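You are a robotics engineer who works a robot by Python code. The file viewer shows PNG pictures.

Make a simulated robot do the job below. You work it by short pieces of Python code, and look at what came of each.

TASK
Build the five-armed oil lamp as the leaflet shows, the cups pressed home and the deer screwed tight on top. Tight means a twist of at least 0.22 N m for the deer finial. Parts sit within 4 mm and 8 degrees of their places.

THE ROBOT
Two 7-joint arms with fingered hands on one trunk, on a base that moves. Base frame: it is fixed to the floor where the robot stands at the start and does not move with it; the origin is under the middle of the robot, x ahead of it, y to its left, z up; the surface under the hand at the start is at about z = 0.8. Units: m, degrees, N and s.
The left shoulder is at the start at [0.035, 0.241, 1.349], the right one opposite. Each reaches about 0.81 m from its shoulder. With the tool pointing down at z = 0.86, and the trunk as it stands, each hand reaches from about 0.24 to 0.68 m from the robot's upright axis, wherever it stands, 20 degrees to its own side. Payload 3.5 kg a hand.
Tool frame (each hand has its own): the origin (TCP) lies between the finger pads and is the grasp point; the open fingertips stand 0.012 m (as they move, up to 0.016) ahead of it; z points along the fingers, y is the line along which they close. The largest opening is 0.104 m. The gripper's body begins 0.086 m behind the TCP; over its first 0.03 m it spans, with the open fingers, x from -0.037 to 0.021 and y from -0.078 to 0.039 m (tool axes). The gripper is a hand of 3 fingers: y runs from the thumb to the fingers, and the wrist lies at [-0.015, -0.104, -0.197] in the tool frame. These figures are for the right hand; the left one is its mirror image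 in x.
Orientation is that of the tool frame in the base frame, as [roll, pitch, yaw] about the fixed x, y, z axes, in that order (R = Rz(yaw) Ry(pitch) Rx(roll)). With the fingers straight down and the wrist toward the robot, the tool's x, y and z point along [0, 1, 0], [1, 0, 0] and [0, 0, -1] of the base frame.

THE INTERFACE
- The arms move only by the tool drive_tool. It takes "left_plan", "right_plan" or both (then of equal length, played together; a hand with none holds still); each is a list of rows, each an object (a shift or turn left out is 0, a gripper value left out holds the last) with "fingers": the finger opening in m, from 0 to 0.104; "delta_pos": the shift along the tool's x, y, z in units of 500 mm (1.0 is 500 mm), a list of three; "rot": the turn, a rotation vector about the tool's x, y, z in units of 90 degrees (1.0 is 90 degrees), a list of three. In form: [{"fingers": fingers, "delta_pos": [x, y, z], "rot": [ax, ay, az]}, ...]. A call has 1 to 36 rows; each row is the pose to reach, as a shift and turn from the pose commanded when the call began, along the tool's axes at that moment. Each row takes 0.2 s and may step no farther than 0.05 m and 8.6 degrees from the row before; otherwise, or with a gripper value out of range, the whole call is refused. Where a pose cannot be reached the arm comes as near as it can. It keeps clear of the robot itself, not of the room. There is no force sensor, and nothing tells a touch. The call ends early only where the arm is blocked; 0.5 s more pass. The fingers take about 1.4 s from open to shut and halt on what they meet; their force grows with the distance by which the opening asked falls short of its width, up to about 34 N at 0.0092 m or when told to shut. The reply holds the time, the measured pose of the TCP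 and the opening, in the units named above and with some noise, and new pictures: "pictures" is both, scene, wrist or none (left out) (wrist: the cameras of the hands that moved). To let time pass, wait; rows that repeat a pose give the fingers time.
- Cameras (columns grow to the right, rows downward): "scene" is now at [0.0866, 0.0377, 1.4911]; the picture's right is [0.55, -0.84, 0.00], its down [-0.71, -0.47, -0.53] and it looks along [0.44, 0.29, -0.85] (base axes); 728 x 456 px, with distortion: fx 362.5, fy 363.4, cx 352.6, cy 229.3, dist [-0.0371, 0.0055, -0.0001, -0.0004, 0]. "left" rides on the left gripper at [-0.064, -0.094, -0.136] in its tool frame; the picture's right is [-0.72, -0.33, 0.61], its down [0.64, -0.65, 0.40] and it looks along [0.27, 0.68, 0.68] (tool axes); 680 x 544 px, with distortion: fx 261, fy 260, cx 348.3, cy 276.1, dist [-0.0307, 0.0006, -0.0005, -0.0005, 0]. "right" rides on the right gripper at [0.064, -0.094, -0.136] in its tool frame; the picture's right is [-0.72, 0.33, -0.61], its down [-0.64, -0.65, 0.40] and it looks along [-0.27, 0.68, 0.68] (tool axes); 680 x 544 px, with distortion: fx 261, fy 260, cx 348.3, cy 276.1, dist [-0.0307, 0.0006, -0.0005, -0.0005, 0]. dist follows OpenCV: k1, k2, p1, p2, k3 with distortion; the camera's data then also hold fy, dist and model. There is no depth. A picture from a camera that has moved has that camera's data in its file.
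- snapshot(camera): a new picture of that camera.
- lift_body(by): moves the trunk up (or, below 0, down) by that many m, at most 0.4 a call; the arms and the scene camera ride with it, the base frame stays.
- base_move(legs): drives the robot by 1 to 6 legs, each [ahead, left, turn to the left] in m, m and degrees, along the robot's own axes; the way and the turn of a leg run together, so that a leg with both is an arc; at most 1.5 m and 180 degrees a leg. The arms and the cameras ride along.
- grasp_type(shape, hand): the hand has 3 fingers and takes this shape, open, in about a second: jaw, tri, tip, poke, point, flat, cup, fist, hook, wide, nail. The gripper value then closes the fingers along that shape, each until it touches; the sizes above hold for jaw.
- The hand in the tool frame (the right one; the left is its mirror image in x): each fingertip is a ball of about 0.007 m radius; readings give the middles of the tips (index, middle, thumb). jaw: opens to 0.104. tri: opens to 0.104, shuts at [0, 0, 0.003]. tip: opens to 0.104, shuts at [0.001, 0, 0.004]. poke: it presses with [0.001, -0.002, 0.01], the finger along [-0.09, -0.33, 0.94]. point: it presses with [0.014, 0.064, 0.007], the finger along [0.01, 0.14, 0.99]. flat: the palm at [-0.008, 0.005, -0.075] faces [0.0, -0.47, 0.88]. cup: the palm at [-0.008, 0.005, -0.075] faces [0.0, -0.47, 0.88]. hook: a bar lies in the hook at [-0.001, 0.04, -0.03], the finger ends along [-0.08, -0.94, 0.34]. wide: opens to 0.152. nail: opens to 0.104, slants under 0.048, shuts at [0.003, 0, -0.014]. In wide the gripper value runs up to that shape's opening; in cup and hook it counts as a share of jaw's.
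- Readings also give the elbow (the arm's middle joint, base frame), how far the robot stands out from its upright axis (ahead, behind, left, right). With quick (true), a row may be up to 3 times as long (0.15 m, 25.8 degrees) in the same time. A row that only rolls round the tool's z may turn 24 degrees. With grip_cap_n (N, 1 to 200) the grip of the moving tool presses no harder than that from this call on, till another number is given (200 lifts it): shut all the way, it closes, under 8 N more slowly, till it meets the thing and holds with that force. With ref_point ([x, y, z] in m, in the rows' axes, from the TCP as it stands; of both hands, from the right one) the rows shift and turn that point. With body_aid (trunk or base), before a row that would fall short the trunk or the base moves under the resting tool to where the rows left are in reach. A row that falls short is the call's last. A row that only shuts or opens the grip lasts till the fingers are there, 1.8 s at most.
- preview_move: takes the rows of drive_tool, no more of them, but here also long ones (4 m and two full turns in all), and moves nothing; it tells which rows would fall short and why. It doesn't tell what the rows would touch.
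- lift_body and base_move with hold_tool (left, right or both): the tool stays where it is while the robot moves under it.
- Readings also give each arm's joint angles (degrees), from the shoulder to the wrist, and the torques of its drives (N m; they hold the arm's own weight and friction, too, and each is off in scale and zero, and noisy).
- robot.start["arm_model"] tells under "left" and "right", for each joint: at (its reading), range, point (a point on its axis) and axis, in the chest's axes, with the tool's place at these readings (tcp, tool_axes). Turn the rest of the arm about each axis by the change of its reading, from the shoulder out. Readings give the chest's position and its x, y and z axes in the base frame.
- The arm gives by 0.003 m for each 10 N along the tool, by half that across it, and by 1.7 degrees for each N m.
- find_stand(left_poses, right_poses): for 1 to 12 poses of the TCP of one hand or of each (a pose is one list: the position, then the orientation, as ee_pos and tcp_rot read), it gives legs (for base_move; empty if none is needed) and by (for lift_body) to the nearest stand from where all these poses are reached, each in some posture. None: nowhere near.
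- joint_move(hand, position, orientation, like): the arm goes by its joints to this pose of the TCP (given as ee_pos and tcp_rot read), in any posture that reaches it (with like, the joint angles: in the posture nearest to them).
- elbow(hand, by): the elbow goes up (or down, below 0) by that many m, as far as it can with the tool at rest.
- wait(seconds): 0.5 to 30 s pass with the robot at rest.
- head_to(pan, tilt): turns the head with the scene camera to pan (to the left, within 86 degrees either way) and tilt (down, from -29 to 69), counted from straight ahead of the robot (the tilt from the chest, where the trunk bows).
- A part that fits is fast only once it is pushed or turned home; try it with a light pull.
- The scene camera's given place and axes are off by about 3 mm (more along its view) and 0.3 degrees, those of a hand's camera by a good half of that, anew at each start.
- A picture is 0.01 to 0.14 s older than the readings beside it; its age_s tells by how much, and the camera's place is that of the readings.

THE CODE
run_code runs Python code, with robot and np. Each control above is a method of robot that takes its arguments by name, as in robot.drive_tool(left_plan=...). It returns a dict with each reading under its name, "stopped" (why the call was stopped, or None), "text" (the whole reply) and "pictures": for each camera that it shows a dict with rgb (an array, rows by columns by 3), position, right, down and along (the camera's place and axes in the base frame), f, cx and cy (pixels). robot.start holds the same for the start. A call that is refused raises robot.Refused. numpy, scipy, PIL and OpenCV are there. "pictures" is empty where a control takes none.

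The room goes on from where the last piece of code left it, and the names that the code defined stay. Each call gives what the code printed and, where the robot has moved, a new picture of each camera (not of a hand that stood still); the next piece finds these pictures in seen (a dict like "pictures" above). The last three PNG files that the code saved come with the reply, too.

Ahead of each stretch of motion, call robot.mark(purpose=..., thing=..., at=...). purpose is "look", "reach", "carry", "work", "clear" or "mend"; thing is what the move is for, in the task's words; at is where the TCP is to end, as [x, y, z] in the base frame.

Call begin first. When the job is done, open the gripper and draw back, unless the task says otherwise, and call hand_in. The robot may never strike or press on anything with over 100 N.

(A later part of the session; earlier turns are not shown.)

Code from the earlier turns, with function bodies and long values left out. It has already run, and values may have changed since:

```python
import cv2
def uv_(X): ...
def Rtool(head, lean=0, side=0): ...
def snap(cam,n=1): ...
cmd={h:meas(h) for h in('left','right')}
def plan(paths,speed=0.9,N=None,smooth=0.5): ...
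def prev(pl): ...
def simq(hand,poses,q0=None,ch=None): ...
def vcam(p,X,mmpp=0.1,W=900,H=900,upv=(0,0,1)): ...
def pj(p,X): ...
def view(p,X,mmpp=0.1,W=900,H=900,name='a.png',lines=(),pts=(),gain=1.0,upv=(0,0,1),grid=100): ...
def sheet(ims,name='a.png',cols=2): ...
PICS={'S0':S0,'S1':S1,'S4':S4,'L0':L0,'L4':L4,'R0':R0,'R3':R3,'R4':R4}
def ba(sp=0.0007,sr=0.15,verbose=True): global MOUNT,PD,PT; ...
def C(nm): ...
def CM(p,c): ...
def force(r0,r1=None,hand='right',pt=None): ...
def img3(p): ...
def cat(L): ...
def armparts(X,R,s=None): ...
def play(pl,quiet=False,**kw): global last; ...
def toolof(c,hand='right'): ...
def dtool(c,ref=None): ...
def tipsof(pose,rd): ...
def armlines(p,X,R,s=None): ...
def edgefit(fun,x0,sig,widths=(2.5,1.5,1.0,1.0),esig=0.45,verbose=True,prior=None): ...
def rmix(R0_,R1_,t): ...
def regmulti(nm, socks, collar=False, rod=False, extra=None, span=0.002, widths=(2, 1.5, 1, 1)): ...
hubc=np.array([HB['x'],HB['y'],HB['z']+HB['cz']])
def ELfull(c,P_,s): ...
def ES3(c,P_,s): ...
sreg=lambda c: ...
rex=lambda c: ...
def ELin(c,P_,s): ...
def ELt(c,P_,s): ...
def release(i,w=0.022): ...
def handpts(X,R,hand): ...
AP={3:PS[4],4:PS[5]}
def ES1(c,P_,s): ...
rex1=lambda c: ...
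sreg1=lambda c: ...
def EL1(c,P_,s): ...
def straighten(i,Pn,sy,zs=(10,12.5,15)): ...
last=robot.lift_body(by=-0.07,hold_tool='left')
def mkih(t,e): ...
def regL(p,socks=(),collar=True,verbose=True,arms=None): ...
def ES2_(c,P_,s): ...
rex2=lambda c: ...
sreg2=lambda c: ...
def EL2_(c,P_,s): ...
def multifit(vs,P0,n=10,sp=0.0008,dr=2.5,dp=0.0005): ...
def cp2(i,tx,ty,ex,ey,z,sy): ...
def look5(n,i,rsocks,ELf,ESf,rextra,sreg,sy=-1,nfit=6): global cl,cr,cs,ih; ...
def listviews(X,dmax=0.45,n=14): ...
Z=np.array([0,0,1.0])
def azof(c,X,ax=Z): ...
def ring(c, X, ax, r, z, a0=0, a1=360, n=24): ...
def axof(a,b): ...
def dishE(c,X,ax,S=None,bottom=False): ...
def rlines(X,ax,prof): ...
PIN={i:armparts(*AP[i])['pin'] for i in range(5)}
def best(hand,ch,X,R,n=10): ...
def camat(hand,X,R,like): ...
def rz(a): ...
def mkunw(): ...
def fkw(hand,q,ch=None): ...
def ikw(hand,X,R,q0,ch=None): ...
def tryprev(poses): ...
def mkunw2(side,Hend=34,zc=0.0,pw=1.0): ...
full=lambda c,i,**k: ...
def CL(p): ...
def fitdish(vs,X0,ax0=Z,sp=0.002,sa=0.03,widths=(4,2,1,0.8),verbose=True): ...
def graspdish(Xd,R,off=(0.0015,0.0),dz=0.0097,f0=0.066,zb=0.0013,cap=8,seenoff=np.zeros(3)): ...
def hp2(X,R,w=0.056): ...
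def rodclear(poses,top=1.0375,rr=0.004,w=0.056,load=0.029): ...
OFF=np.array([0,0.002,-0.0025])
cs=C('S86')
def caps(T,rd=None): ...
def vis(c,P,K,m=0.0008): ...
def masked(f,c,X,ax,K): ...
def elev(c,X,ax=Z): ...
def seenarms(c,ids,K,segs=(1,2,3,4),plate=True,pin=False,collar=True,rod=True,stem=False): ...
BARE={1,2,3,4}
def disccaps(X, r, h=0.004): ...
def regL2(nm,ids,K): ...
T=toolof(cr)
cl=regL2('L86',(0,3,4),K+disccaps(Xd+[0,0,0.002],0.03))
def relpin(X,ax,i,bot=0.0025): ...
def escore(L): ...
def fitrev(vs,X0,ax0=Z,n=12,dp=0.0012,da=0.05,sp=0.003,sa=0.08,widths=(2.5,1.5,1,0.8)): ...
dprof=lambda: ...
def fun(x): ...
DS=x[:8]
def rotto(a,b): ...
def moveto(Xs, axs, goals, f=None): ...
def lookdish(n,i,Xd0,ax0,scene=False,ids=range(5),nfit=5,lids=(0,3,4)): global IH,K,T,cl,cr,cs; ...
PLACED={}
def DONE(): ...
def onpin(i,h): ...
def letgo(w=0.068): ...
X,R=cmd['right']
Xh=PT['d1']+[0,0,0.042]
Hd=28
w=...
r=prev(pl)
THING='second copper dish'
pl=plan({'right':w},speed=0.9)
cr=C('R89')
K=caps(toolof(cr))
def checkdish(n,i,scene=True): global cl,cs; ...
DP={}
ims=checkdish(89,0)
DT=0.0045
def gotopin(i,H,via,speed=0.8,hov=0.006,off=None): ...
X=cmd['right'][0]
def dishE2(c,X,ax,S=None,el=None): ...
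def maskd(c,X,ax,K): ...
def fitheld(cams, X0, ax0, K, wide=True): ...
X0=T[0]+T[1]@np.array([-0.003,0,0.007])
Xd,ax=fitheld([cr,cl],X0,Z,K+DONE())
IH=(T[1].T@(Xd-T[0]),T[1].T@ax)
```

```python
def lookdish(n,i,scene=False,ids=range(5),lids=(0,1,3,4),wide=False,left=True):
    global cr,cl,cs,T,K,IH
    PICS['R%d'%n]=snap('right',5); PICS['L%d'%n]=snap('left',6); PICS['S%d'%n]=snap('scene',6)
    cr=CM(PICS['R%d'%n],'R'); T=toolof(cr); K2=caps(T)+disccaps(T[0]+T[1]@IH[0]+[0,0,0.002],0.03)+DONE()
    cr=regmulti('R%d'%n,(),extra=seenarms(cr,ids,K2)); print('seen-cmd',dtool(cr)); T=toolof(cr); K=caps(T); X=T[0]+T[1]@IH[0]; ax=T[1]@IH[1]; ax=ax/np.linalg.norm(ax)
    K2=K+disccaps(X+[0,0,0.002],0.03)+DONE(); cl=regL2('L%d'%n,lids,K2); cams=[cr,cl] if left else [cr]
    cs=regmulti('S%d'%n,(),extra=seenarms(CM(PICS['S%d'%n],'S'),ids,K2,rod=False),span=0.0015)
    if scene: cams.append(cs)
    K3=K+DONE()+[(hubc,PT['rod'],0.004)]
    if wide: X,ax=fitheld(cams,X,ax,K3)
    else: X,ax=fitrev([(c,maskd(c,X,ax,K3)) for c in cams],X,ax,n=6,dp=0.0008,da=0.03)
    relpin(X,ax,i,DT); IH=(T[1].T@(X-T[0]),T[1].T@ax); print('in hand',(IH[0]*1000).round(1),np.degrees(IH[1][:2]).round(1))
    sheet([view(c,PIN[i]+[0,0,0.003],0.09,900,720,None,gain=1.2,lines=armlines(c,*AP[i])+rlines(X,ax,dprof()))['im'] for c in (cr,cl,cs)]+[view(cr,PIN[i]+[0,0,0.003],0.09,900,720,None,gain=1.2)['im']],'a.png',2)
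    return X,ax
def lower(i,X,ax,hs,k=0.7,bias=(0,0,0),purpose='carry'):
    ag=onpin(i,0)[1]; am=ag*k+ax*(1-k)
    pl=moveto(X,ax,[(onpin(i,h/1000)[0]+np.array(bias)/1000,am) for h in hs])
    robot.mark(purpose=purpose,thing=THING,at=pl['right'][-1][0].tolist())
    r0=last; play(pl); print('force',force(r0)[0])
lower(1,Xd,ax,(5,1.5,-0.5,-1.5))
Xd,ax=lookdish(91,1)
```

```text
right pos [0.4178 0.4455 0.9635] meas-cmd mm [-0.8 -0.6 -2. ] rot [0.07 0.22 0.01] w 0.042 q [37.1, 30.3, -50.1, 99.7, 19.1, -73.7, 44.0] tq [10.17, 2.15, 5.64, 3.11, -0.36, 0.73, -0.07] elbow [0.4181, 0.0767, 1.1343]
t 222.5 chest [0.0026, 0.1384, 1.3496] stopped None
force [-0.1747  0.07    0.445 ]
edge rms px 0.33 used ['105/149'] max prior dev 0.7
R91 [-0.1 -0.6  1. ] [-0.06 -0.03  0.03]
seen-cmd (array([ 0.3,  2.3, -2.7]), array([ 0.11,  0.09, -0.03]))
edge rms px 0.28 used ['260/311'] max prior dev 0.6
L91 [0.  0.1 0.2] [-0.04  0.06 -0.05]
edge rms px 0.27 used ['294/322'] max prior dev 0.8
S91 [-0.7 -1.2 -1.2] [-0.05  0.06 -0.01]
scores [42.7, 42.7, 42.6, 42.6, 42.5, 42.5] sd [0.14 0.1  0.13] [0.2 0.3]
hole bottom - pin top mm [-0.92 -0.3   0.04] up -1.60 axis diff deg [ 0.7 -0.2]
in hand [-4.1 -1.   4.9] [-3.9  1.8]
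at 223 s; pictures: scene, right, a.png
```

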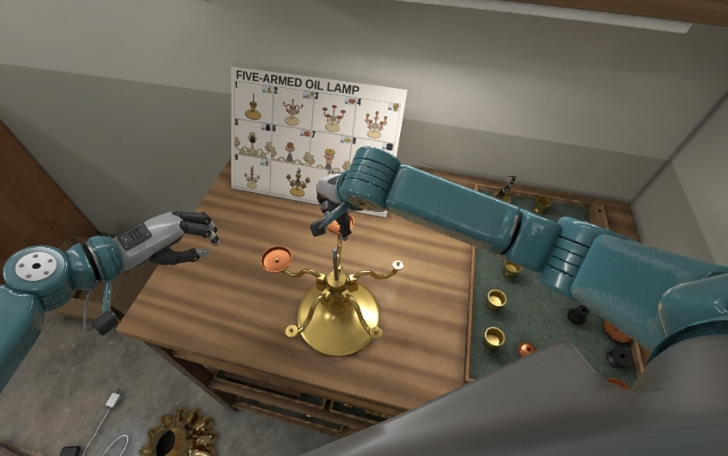

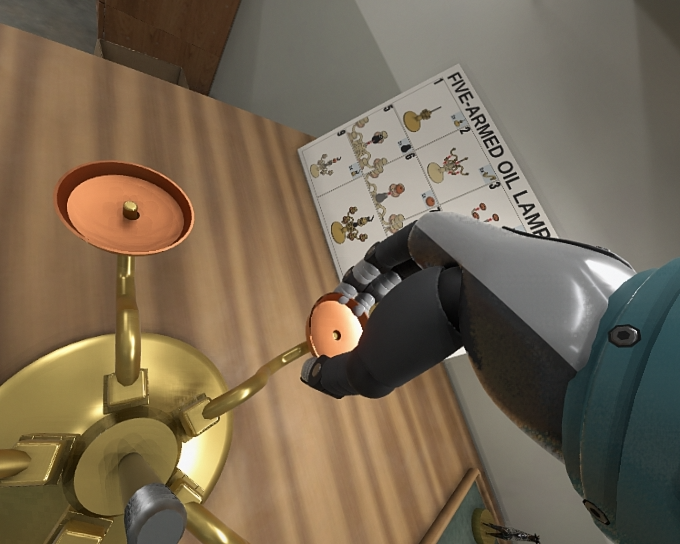

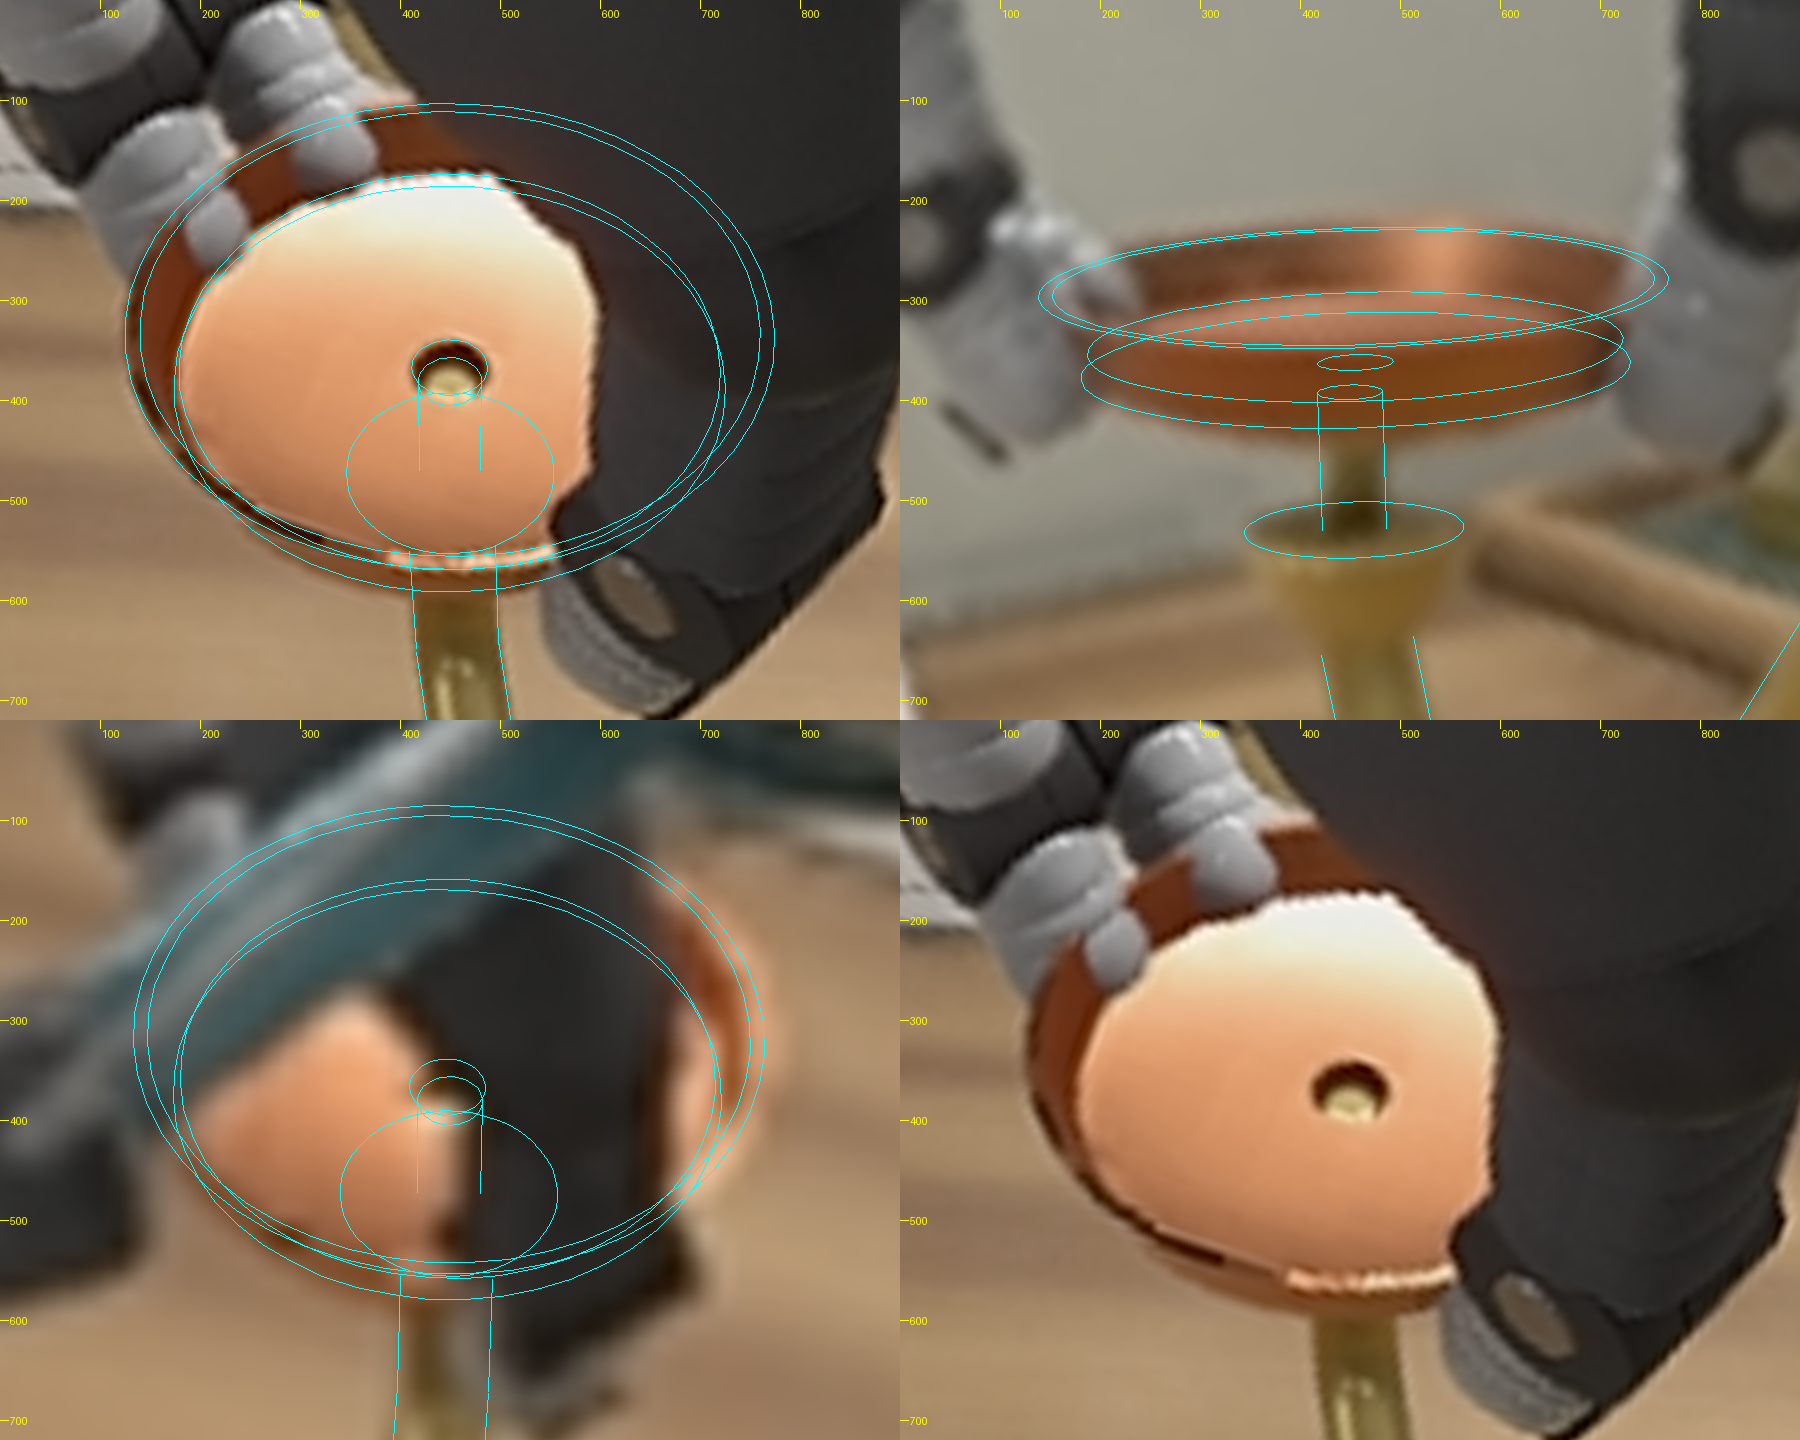

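```python
lower(1,Xd,ax,(-4,-8,-11.5,-12.8),bias=(-0.3,-0.1,0)); BARE.discard(1)
Xd,ax=lookdish(92,1)
```

```text
right pos [0.4187 0.4463 0.9531] meas-cmd mm [ 0.1  0.1 -1.1] rot [-0.21  0.14 -0.11] w 0.0422 q [36.6, 29.7, -50.6, 98.0, 18.2, -72.6, 43.9] tq [10.21, 1.78, 5.59, 3.25, -0.37, 0.75, -0.05] elbow [0.413, 0.0773, 1.1329]
t 223.5 chest [0.0026, 0.1384, 1.3496] stopped None
force [ 0.1067 -0.0518 -0.2018]
edge rms px 0.31 used ['96/138'] max prior dev 1.0
R92 [-1.4 -0.9  1.2] [ 0.01 -0.05 -0.02]
seen-cmd (array([ 0.8,  2.8, -1.8]), array([-0.15,  0.28, -0.01]))
edge rms px 0.28 used ['244/291'] max prior dev 0.5
L92 [0.1 0.1 0.3] [-0.03  0.04 -0.05]
edge rms px 0.27 used ['287/319'] max prior dev 0.8
S92 [-0.7 -1.1 -1. ] [-0.04  0.05  0.01]
scores [42.1, 42.1, 42.1, 42.0, 42.0, 42.0] sd [0.15 0.1  0.14] [0.2 0.4]
hole bottom - pin top mm [ 0.35  0.22 -0.02] up -11.70 axis diff deg [-0.1  0.1]
in hand [-4.3 -1.   4.7] [-3.6  1.4]
at 224 s; pictures: scene, right, a.png
```

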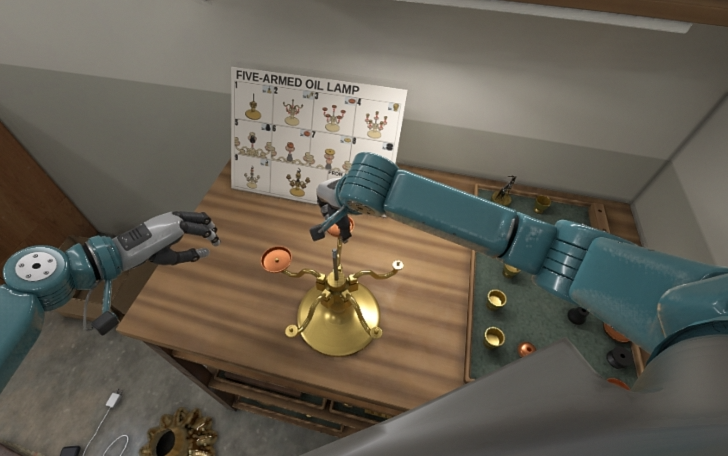

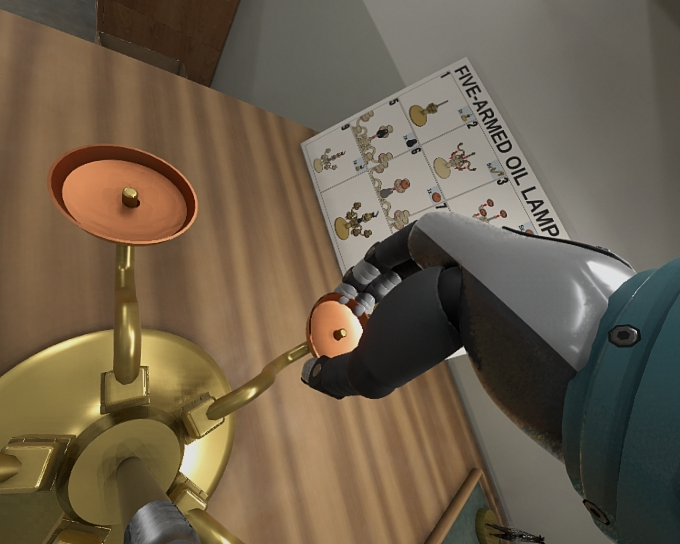

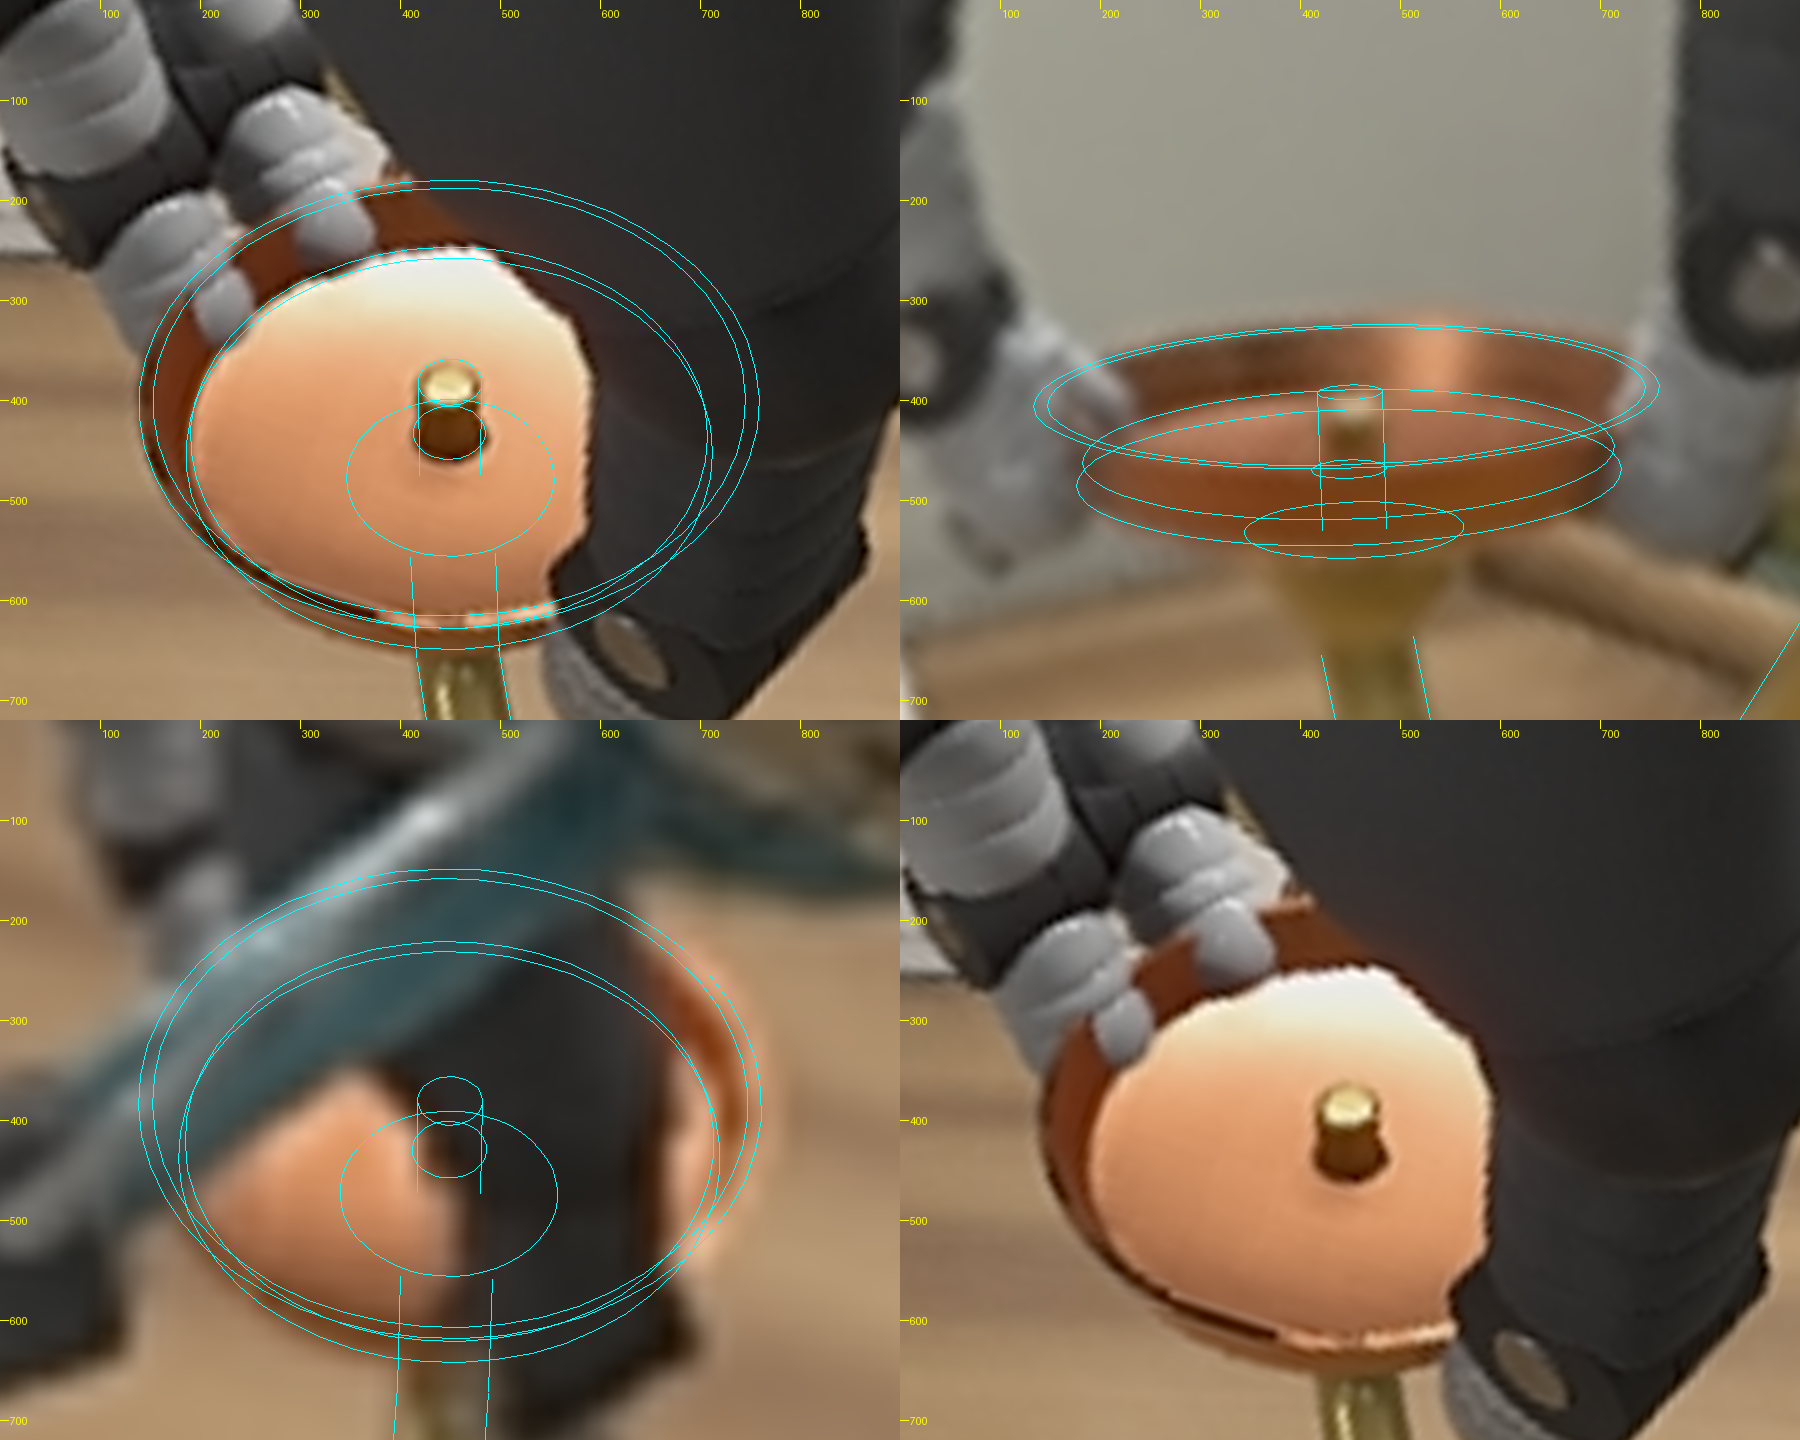

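```python
X,R=cmd['right']; Xh=PT['d3']+[0,0,0.042]; Hd=44
w=[(X+[0.003,0.0,0.05],R,0.068),(np.array([0.47,0.36,1.01]),Rtool(56)),(np.array([0.49,0.16,0.975]),Rtool(48)),(Xh+[0.012,0.035,0.06],Rtool(Hd)),(Xh,Rtool(Hd),0.07)]
p0=plan({'right':w},speed=0.9)['right']; print(tryprev(p0),rodclear(p0,w=0.07))
q=simq('right',p0); print(q[-1][0].round(0),uv_(q[-1][2]))
def lin(wps,n=4):
    out=[]
    for (a,Ra),(b,Rb) in zip(wps[:-1],wps[1:]):
        for t in np.arange(1,n+1)/n: out.append((np.array(a)*(1-t)+np.array(b)*t,rmix(Ra,Rb,t),0.05))
    return out
for nm,wp in (('near4',[(Xh,Rtool(44)),(Xh+[0,0.04,0.09],Rtool(55)),((0.40,0.2,0.995),Rtool(95)),((0.29,0.30,1.0),Rtool(120)),(PIN[4]+[0.005,-0.005,0.04],Rtool(110)),(PIN[4],Rtool(105))]),
              ('over4',[(Xh,Rtool(44)),(Xh+[0.02,0.06,0.11],Rtool(50)),((0.43,0.28,1.06),Rtool(65)),((0.32,0.41,1.085),Rtool(75)),(PIN[4]+[0.01,0.005,0.08],Rtool(80)),(PIN[4],Rtool(80))]),
              ('pin3',[(Xh,Rtool(44)),(Xh+[0,0.04,0.09],Rtool(55)),((0.40,0.2,0.995),Rtool(100)),(PIN[3]+[0.005,-0.005,0.04],Rtool(130)),(PIN[3],Rtool(130))])):
    p1=lin(wp); ps=p0[::2]+[p0[-1]]+p1; print(nm,tryprev(ps),'rod %.3f'%rodclear(p1)); qq=simq('right',ps)
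    for a in qq[-len(p1)+3::4]: print('    ',a[0].round(0),uv_(a[2]).round(2))
```

```text
every row is in reach 0.034564343785440765
[-20.  90. -70. 112. -57. -48. 150.] [ 0.3785 -0.2996  1.319 ]
near4 every row is in reach rod 0.045
     [-17. 108. -70. 129. -60. -45. 148.] [ 0.4  -0.27  1.41]
     [-44. 117.  -8. 135. -17. -19.  99.] [ 0.46 -0.21  1.42]
     [-64. 145.  22. 132. -10. -19. 100.] [ 0.5  -0.05  1.42]
     [-66. 147.  36. 130.  14. -23.  92.] [ 0.5  -0.03  1.42]
     [-66. 147.  33. 132.   4. -26. 104.] [ 0.5  -0.03  1.42]
over4 every row is in reach rod 0.009
     [-15. 112. -67. 132. -50. -42. 147.] [ 0.4  -0.27  1.43]
     [-44. 130.  11. 137.  21. -39. 108.] [ 0.47 -0.14  1.47]
     [-66. 147.  51. 127.  44. -51.  94.] [ 0.49 -0.02  1.43]
     [-66. 147.  45. 135.  30. -43. 106.] [ 0.5  -0.03  1.43]
     [-66. 147.  34. 139.   3. -44. 127.] [ 0.5  -0.03  1.42]
pin3 every row is in reach rod 0.070
     [-17. 108. -70. 129. -60. -45. 148.] [ 0.4  -0.27  1.41]
     [-44. 118.  -8. 133. -23. -14. 102.] [ 0.46 -0.2   1.42]
     [-64. 143.  19. 132. -22. -13. 100.] [ 0.5  -0.06  1.42]
     [-66. 147.  16. 129. -41. -15. 120.] [ 0.5  -0.04  1.42]
at 224 s; pictures: scene
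```

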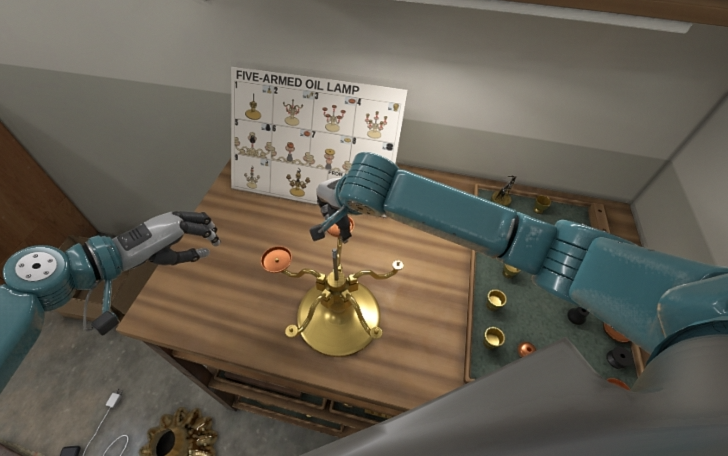

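```python
letgo(); THING='third copper dish'; robot.mark(purpose='reach',thing=THING,at=Xh.tolist())
pl=plan({'right':w},speed=0.9); play(pl)
def hoverlook(n,key,i):
    global cr
    PICS['R%d'%n]=snap('right',5); PICS['L%d'%n]=snap('left',6); PICS['S%d'%n]=snap('scene',6)
    cr=C('R%d'%n); K=caps(toolof(cr)); Xd,ax=fitrev([(cr,maskd(cr,PT[key],Z,K))],PT[key],n=8,dp=0.0015,da=0,sa=0.003); print(Xd,(Xd-PT[key])*1000,dtool(cr))
    ims=checkdish(n,i)
    sheet([view(cr,Xd,0.16,900,720,None,gain=1.4,lines=rlines(Xd,ax,dprof()))['im']]+ims+[view(cl,PIN[i],0.1,900,720,None,gain=1.2)['im']],'a.png',2); return Xd
def checkdish(n,i):
    global cl,cs
    a=armparts(*AP[i]); X=a['plate']+a['ax']*0.0046; K2=disccaps(X+[0,0,0.002],0.03)+DONE()
    cl=regL2('L%d'%n,(0,1,3,4),K2); cs=regmulti('S%d'%n,(),extra=seenarms(CM(PICS['S%d'%n],'S'),range(5),K2,rod=False),span=0.0015)
    Kp=[(a['plate'],a['pin'],0.003),(hubc,PT['rod'],0.004)]+DONE()
    X,ax=fitrev([(c,maskd(c,X,a['ax'],Kp)) for c in(cl,cs)],X,a['ax'],n=6,dp=0.0008,da=0.03); relpin(X,ax,i,DT)
    DP[i]=(X,ax); PLACED[i]=disccaps(X+[0,0,0.002],0.03)
    return [view(c,PIN[i],0.1,900,720,None,gain=1.2,lines=armlines(c,*AP[i])+rlines(X,ax,dprof()))['im'] for c in(cl,cs)]
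Xd=hoverlook(93,'d3',1)
```

```text
width 0.0703
right pos [ 0.4448 -0.0386  0.851 ] meas-cmd mm [-4.   0.1 -2.8] rot [-0.07  0.21  0.2 ] w 0.0715 q [-19.3, 89.1, -70.6, 111.8, -57.5, -47.4, 149.8] tq [-0.57, 11.16, 1.06, 1.03, -0.17, -0.29, -0.05] elbow [0.4522, -0.16, 1.3184]
t 228.8 chest [0.002, 0.1388, 1.3505] stopped None
scores [39.2, 39.1, 39.0, 37.7, 37.0, 30.7, 29.9, 17.7] sd [0.31 0.12 0.46] [0.2 0.2]
[ 0.4486 -0.0364  0.8128] [-0.2379  2.2572  0.9796] (array([-3. ,  2.5, -2. ]), array([-0.02,  0.2 ,  0.28]))
edge rms px 0.29 used ['244/291'] max prior dev 0.6
L93 [0.  0.1 0.3] [-0.01  0.06 -0.06]
edge rms px 0.27 used ['293/321'] max prior dev 1.0
S93 [-0.9 -1.1 -1.5] [-0.03  0.07  0.01]
scores [41.2, 41.1, 41.1, 41.1, 41.1, 41.1] sd [0.21 0.16 0.14] [0.3 0.3]
hole bottom - pin top mm [-0.98 -0.97  0.06] up -12.54 axis diff deg [-0.3 -0.3]
at 229 s; pictures: scene, right, a.png
```

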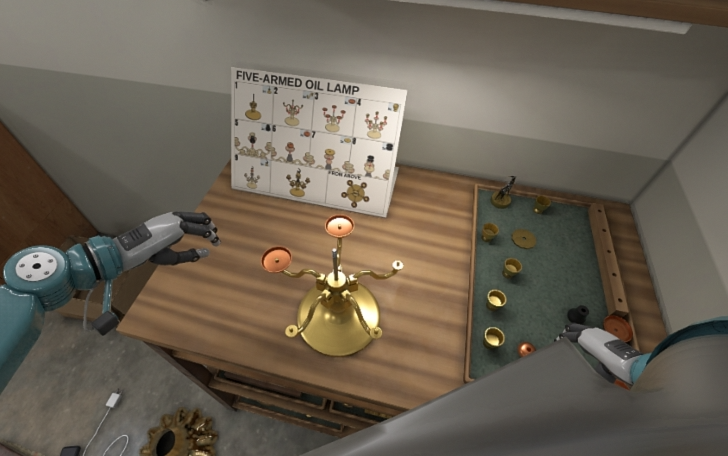

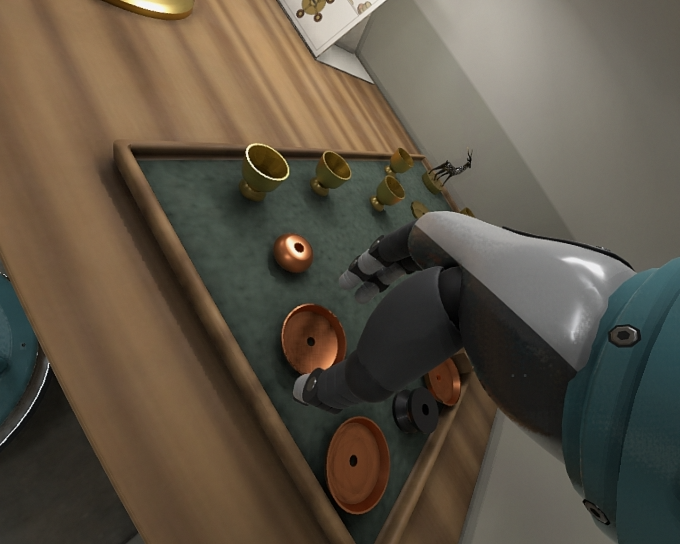

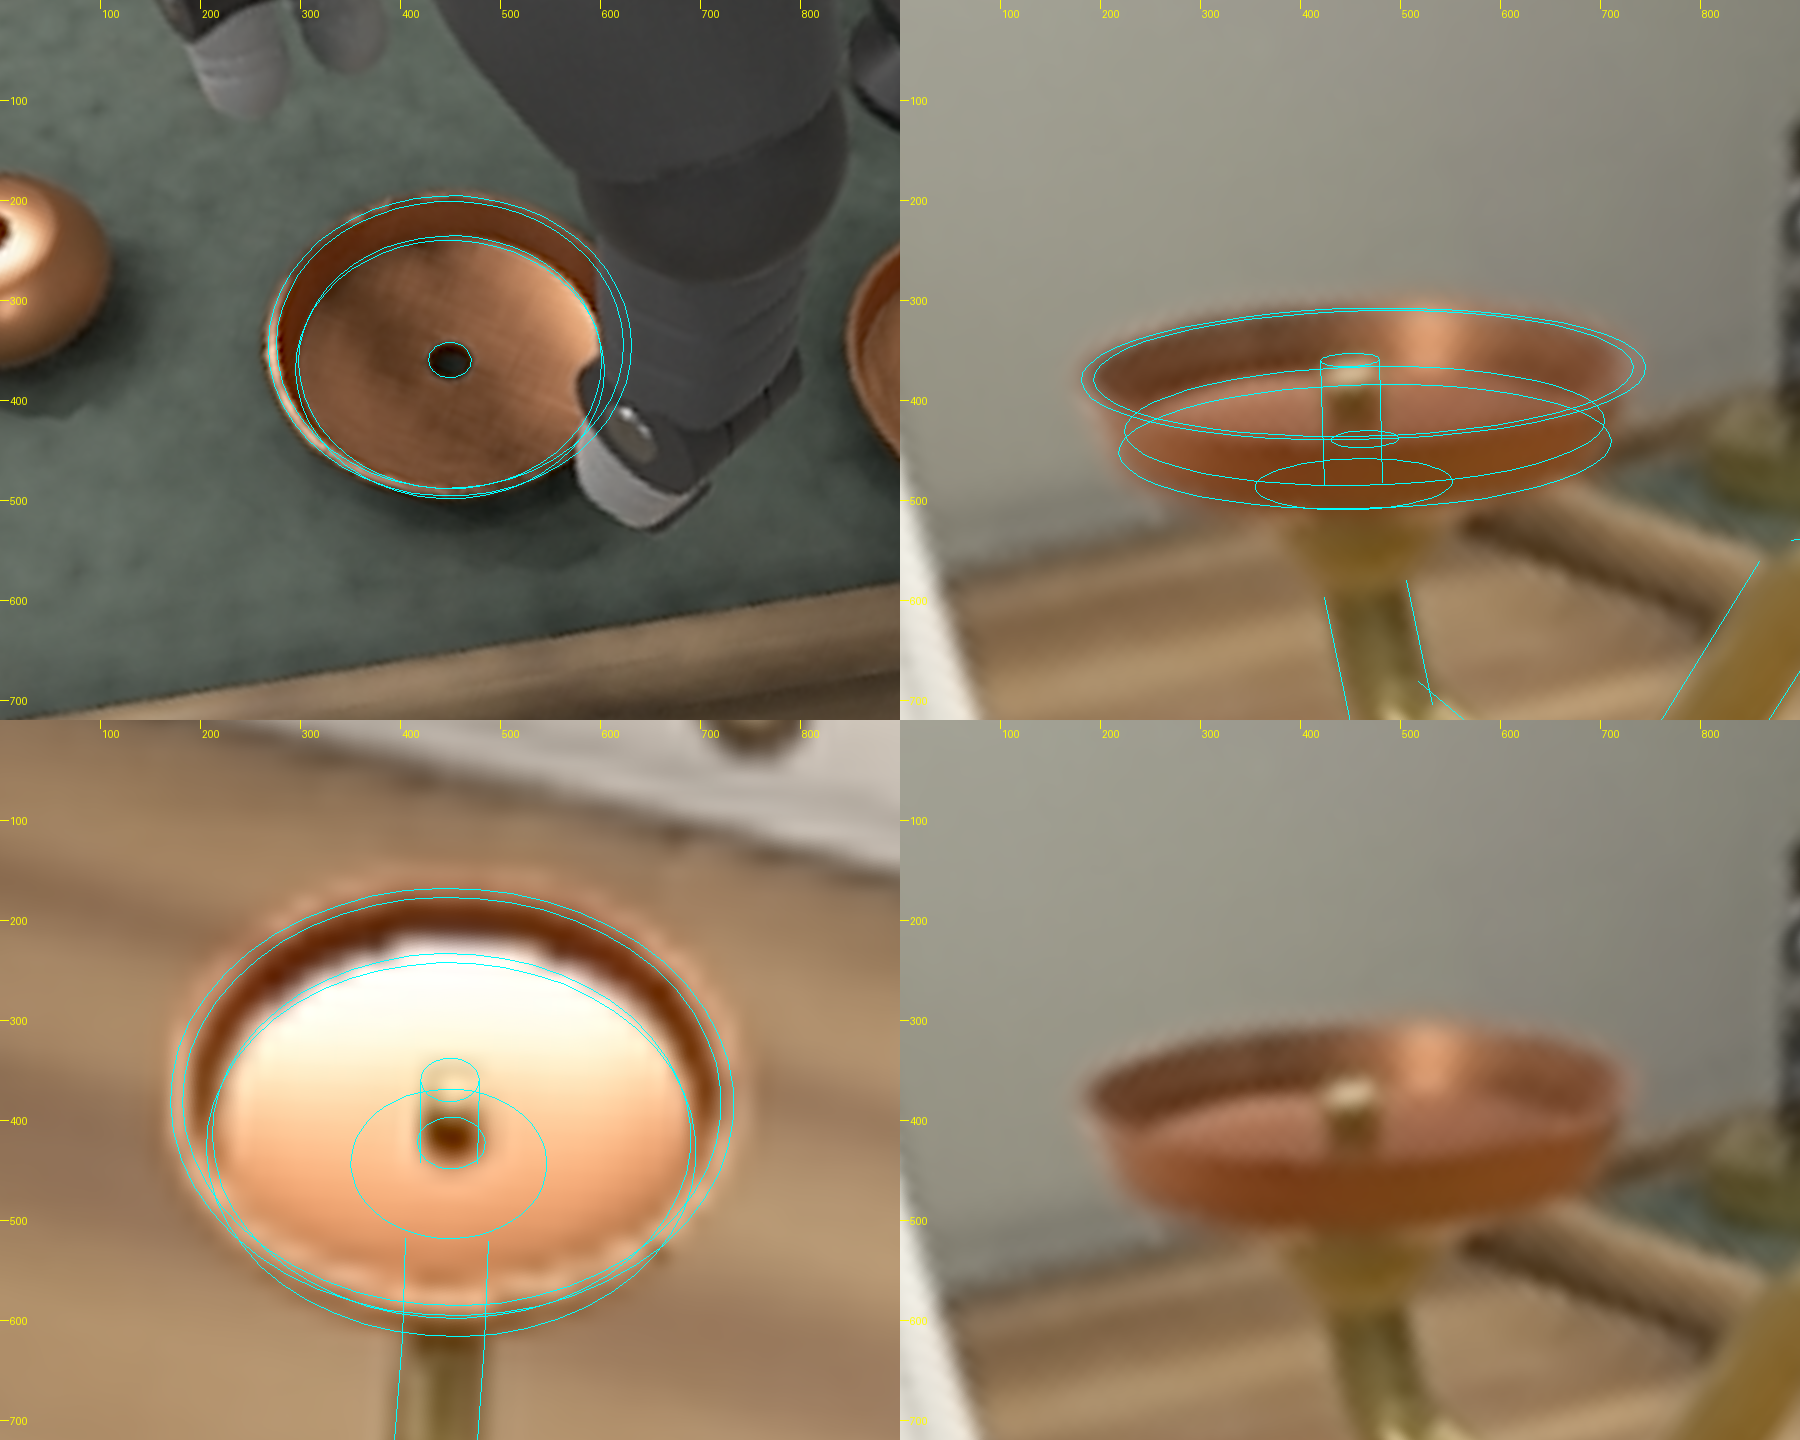

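```python
Xg=Xd+[0,0,0.011]
for nm,wp in (('a',[(Xg,Rtool(44)),(Xg+[0.005,0.01,0.05],Rtool(44)),((0.48,0.08,0.935),Rtool(48)),((0.47,0.21,0.99),Rtool(62)),((0.38,0.285,1.0),Rtool(95)),((0.28,0.32,1.0),Rtool(110)),(PIN[4]+[0.005,-0.005,0.04],Rtool(100)),(PIN[4],Rtool(100))]),
              ('b',[(Xg,Rtool(44)),(Xg+[0.005,0.01,0.05],Rtool(44)),((0.49,0.10,0.94),Rtool(44)),((0.47,0.24,1.0),Rtool(50)),((0.37,0.30,1.0),Rtool(75)),((0.27,0.33,1.0),Rtool(90)),(PIN[4]+[0.005,-0.005,0.04],Rtool(90)),(PIN[4],Rtool(90))]),
              ('c',[(Xg,Rtool(44)),(Xg+[0.005,0.01,0.05],Rtool(44)),((0.46,0.09,0.92),Rtool(50)),((0.43,0.20,0.985),Rtool(70)),((0.34,0.28,1.0),Rtool(105)),((0.26,0.33,1.0),Rtool(115)),(PIN[4]+[0.005,-0.005,0.04],Rtool(105)),(PIN[4],Rtool(105))])):
    p1=lin(wp); print(nm,tryprev(p1),'rod %.3f'%rodclear(p1)); qq=simq('right',p1)
    for a in qq[3::4]: print('    ',a[0].round(0),uv_(a[2]).round(2))
```

```text
a every row is in reach rod 0.011
     [-19.  93. -70. 117. -55. -47. 148.] [ 0.39 -0.3   1.34]
     [-12. 100. -55. 129. -25. -39. 123.] [ 0.4  -0.28  1.37]
     [-10.  84. -23. 131.  27. -44.  60.] [ 0.39 -0.29  1.3 ]
     [ 15.  64. -37. 130.  49. -54.  13.] [ 0.4  -0.24  1.21]
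     [ 23.  48. -47. 133.  44. -66.   8.] [ 0.4  -0.17  1.15]
     [ 27.  26. -55. 125.  24. -79.  22.] [ 0.38 -0.07  1.1 ]
     [ 24.  25. -57. 119.  21. -73.  20.] [ 0.36 -0.07  1.09]
b every row is in reach rod -0.001
     [-19.  93. -70. 117. -55. -47. 148.] [ 0.39 -0.3   1.34]
     [-10.  98. -51. 129. -14. -41. 115.] [ 0.4  -0.29  1.36]
     [  7.  73. -32. 132.  25. -63.  65.] [ 0.39 -0.26  1.25]
     [ 18.  58. -43. 135.  28. -68.  42.] [ 0.4  -0.21  1.18]
     [ 24.  43. -53. 136.  24. -76.  34.] [ 0.4  -0.15  1.14]
     [ 29.  26. -60. 127.  17. -83.  35.] [ 0.38 -0.06  1.1 ]
     [ 26.  25. -62. 120.  13. -76.  35.] [ 0.37 -0.06  1.1 ]
c every row is in reach rod 0.024
     [-19.  93. -70. 117. -55. -47. 148.] [ 0.39 -0.3   1.34]
     [-11.  95. -56. 129. -24. -41. 116.] [ 0.39 -0.29  1.35]
     [ -3.  88. -37. 136.  19. -40.  63.] [ 0.4  -0.29  1.32]
     [ 20.  65. -45. 133.  51. -53.   8.] [ 0.41 -0.23  1.22]
     [ 28.  46. -53. 131.  45. -66.   6.] [ 0.41 -0.15  1.15]
     [ 30.  28. -57. 124.  29. -76.  19.] [ 0.39 -0.07  1.11]
     [ 27.  27. -59. 118.  26. -70.  17.] [ 0.38 -0.07  1.1 ]
at 229 s; pictures: scene
```

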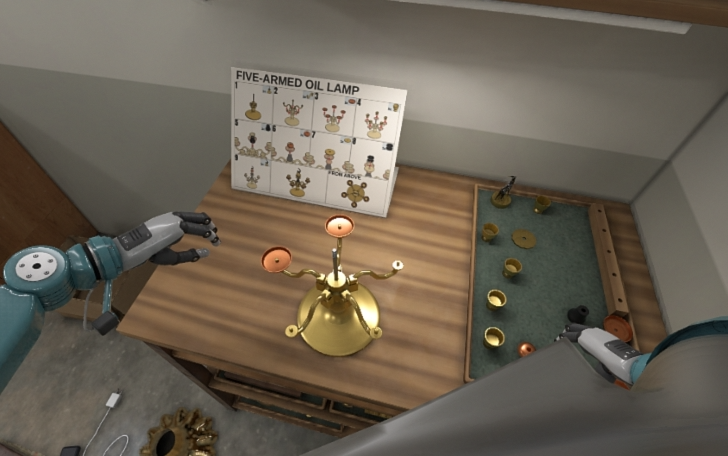

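```python
graspdish(Xd,Rtool(44),dz=0.010,cap=6,seenoff=np.array([-0.0015,0.0015,0])); assert 0.042<last['right_width']<0.056
IH=(np.array([-0.002,-0.0005,0.008]),np.array([0,0,-1.0]))
def gotopin(i,H,via,speed=0.8,hov=0.006,off=None,pre=(0.003,-0.004,0.03),minrod=0.015):
    Rp=Rtool(H); off=OFF if off is None else off
    Xp=PIN[i]+[0,0,DT+hov]-Rp@IH[0]-off; X,R=cmd['right']
    w=[(X+[0,0,0.045],R)]+[(np.array(a),b) for a,b in via]+[(Xp+pre,Rp),(Xp,Rp)]
    pl=plan({'right':w},speed=speed); r=prev(pl); rc=rodclear(pl['right']); qq=simq('right',pl['right']); print('rod clear %.3f'%rc,'end',qq[-1][0].round(0),uv_(qq[-1][2])); assert 'every row' in r['text'] and rc>minrod and qq[-1][0][1]<100
    robot.mark(purpose='carry',thing=THING,at=Xp.tolist()); play(pl); print(last['right_fingertips'])
gotopin(4,105,[((0.465,0.09,0.925),Rtool(50)),((0.435,0.20,0.99),Rtool(70)),((0.34,0.268,1.005),Rtool(105)),((0.25,0.32,1.005),Rtool(112))],pre=(0.002,-0.004,0.03))
Xd,ax=lookdish(94,4,wide=True)
```

```text
right pos [ 0.4473 -0.037   0.8235] meas-cmd mm [-1.7 -0.2 -0.6] rot [-0.07  0.21  0.2 ] w 0.046 q [-18.2, 83.7, -69.6, 105.9, -57.8, -44.8, 148.8] tq [-0.24, 10.31, 1.6, 0.72, -0.15, -0.23, -0.06] elbow [0.4448, -0.1646, 1.2908]
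t 231.0 chest [0.002, 0.1388, 1.3505] stopped None
[[0.0059, 0.0303, 0.0038], [-0.0117, 0.0306, 0.0036], [-0.0006, -0.0307, 0.0036]] [-1.0957 -1.4893  4.2125]
20 rows; every row is in reach
right fingertips at the last pose, as now bent (base frame): [[0.192, 0.421, 0.97], [0.209, 0.426, 0.97], [0.214, 0.363, 0.971]]
rod clear 0.036 end [ 27.  26. -56. 122.  26. -74.  17.] [ 0.3746 -0.0673  1.1   ]
right pos [0.2054 0.3939 0.9734] meas-cmd mm [-0.7  0.8 -2.5] rot [ 0.02  0.32 -0.2 ] w 0.0455 q [27.5, 26.6, -57.6, 121.4, 26.7, -73.4, 17.7] tq [7.11, 0.48, 4.44, 4.08, -0.14, 0.88, -0.03] elbow [0.3819, 0.0613, 1.1036]
t 235.6 chest [0.002, 0.1389, 1.3505] stopped None
[[0.0059, 0.0303, 0.0038], [-0.0107, 0.0306, 0.004], [0.0012, -0.0322, 0.0029]]
edge rms px 0.24 used ['101/132'] max prior dev 1.1
R94 [-1.3 -0.7  1.1] [ 0.09 -0.14  0.  ]
seen-cmd (array([-1. ,  1.9, -3.1]), array([-0.  ,  0.41,  0.13]))
edge rms px 0.25 used ['167/189'] max prior dev 0.5
L94 [ 0.4 -0.2  0.1] [-0.05 -0.03  0.05]
edge rms px 0.23 used ['56/76'] max prior dev 0.2
S94 [ 0.1 -0.2 -0.3] [0.   0.01 0.03]
scores [31.3, 31.1, 29.8, 25.3, 25.0, 25.0]
hole bottom - pin top mm [-0.1   3.45 -0.02] up 4.77 axis diff deg [ 5.9 -7. ]
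in hand [-3.8  2.1  8.7] [-1.4 -7.3]
at 236 s; pictures: scene, right, a.png
```

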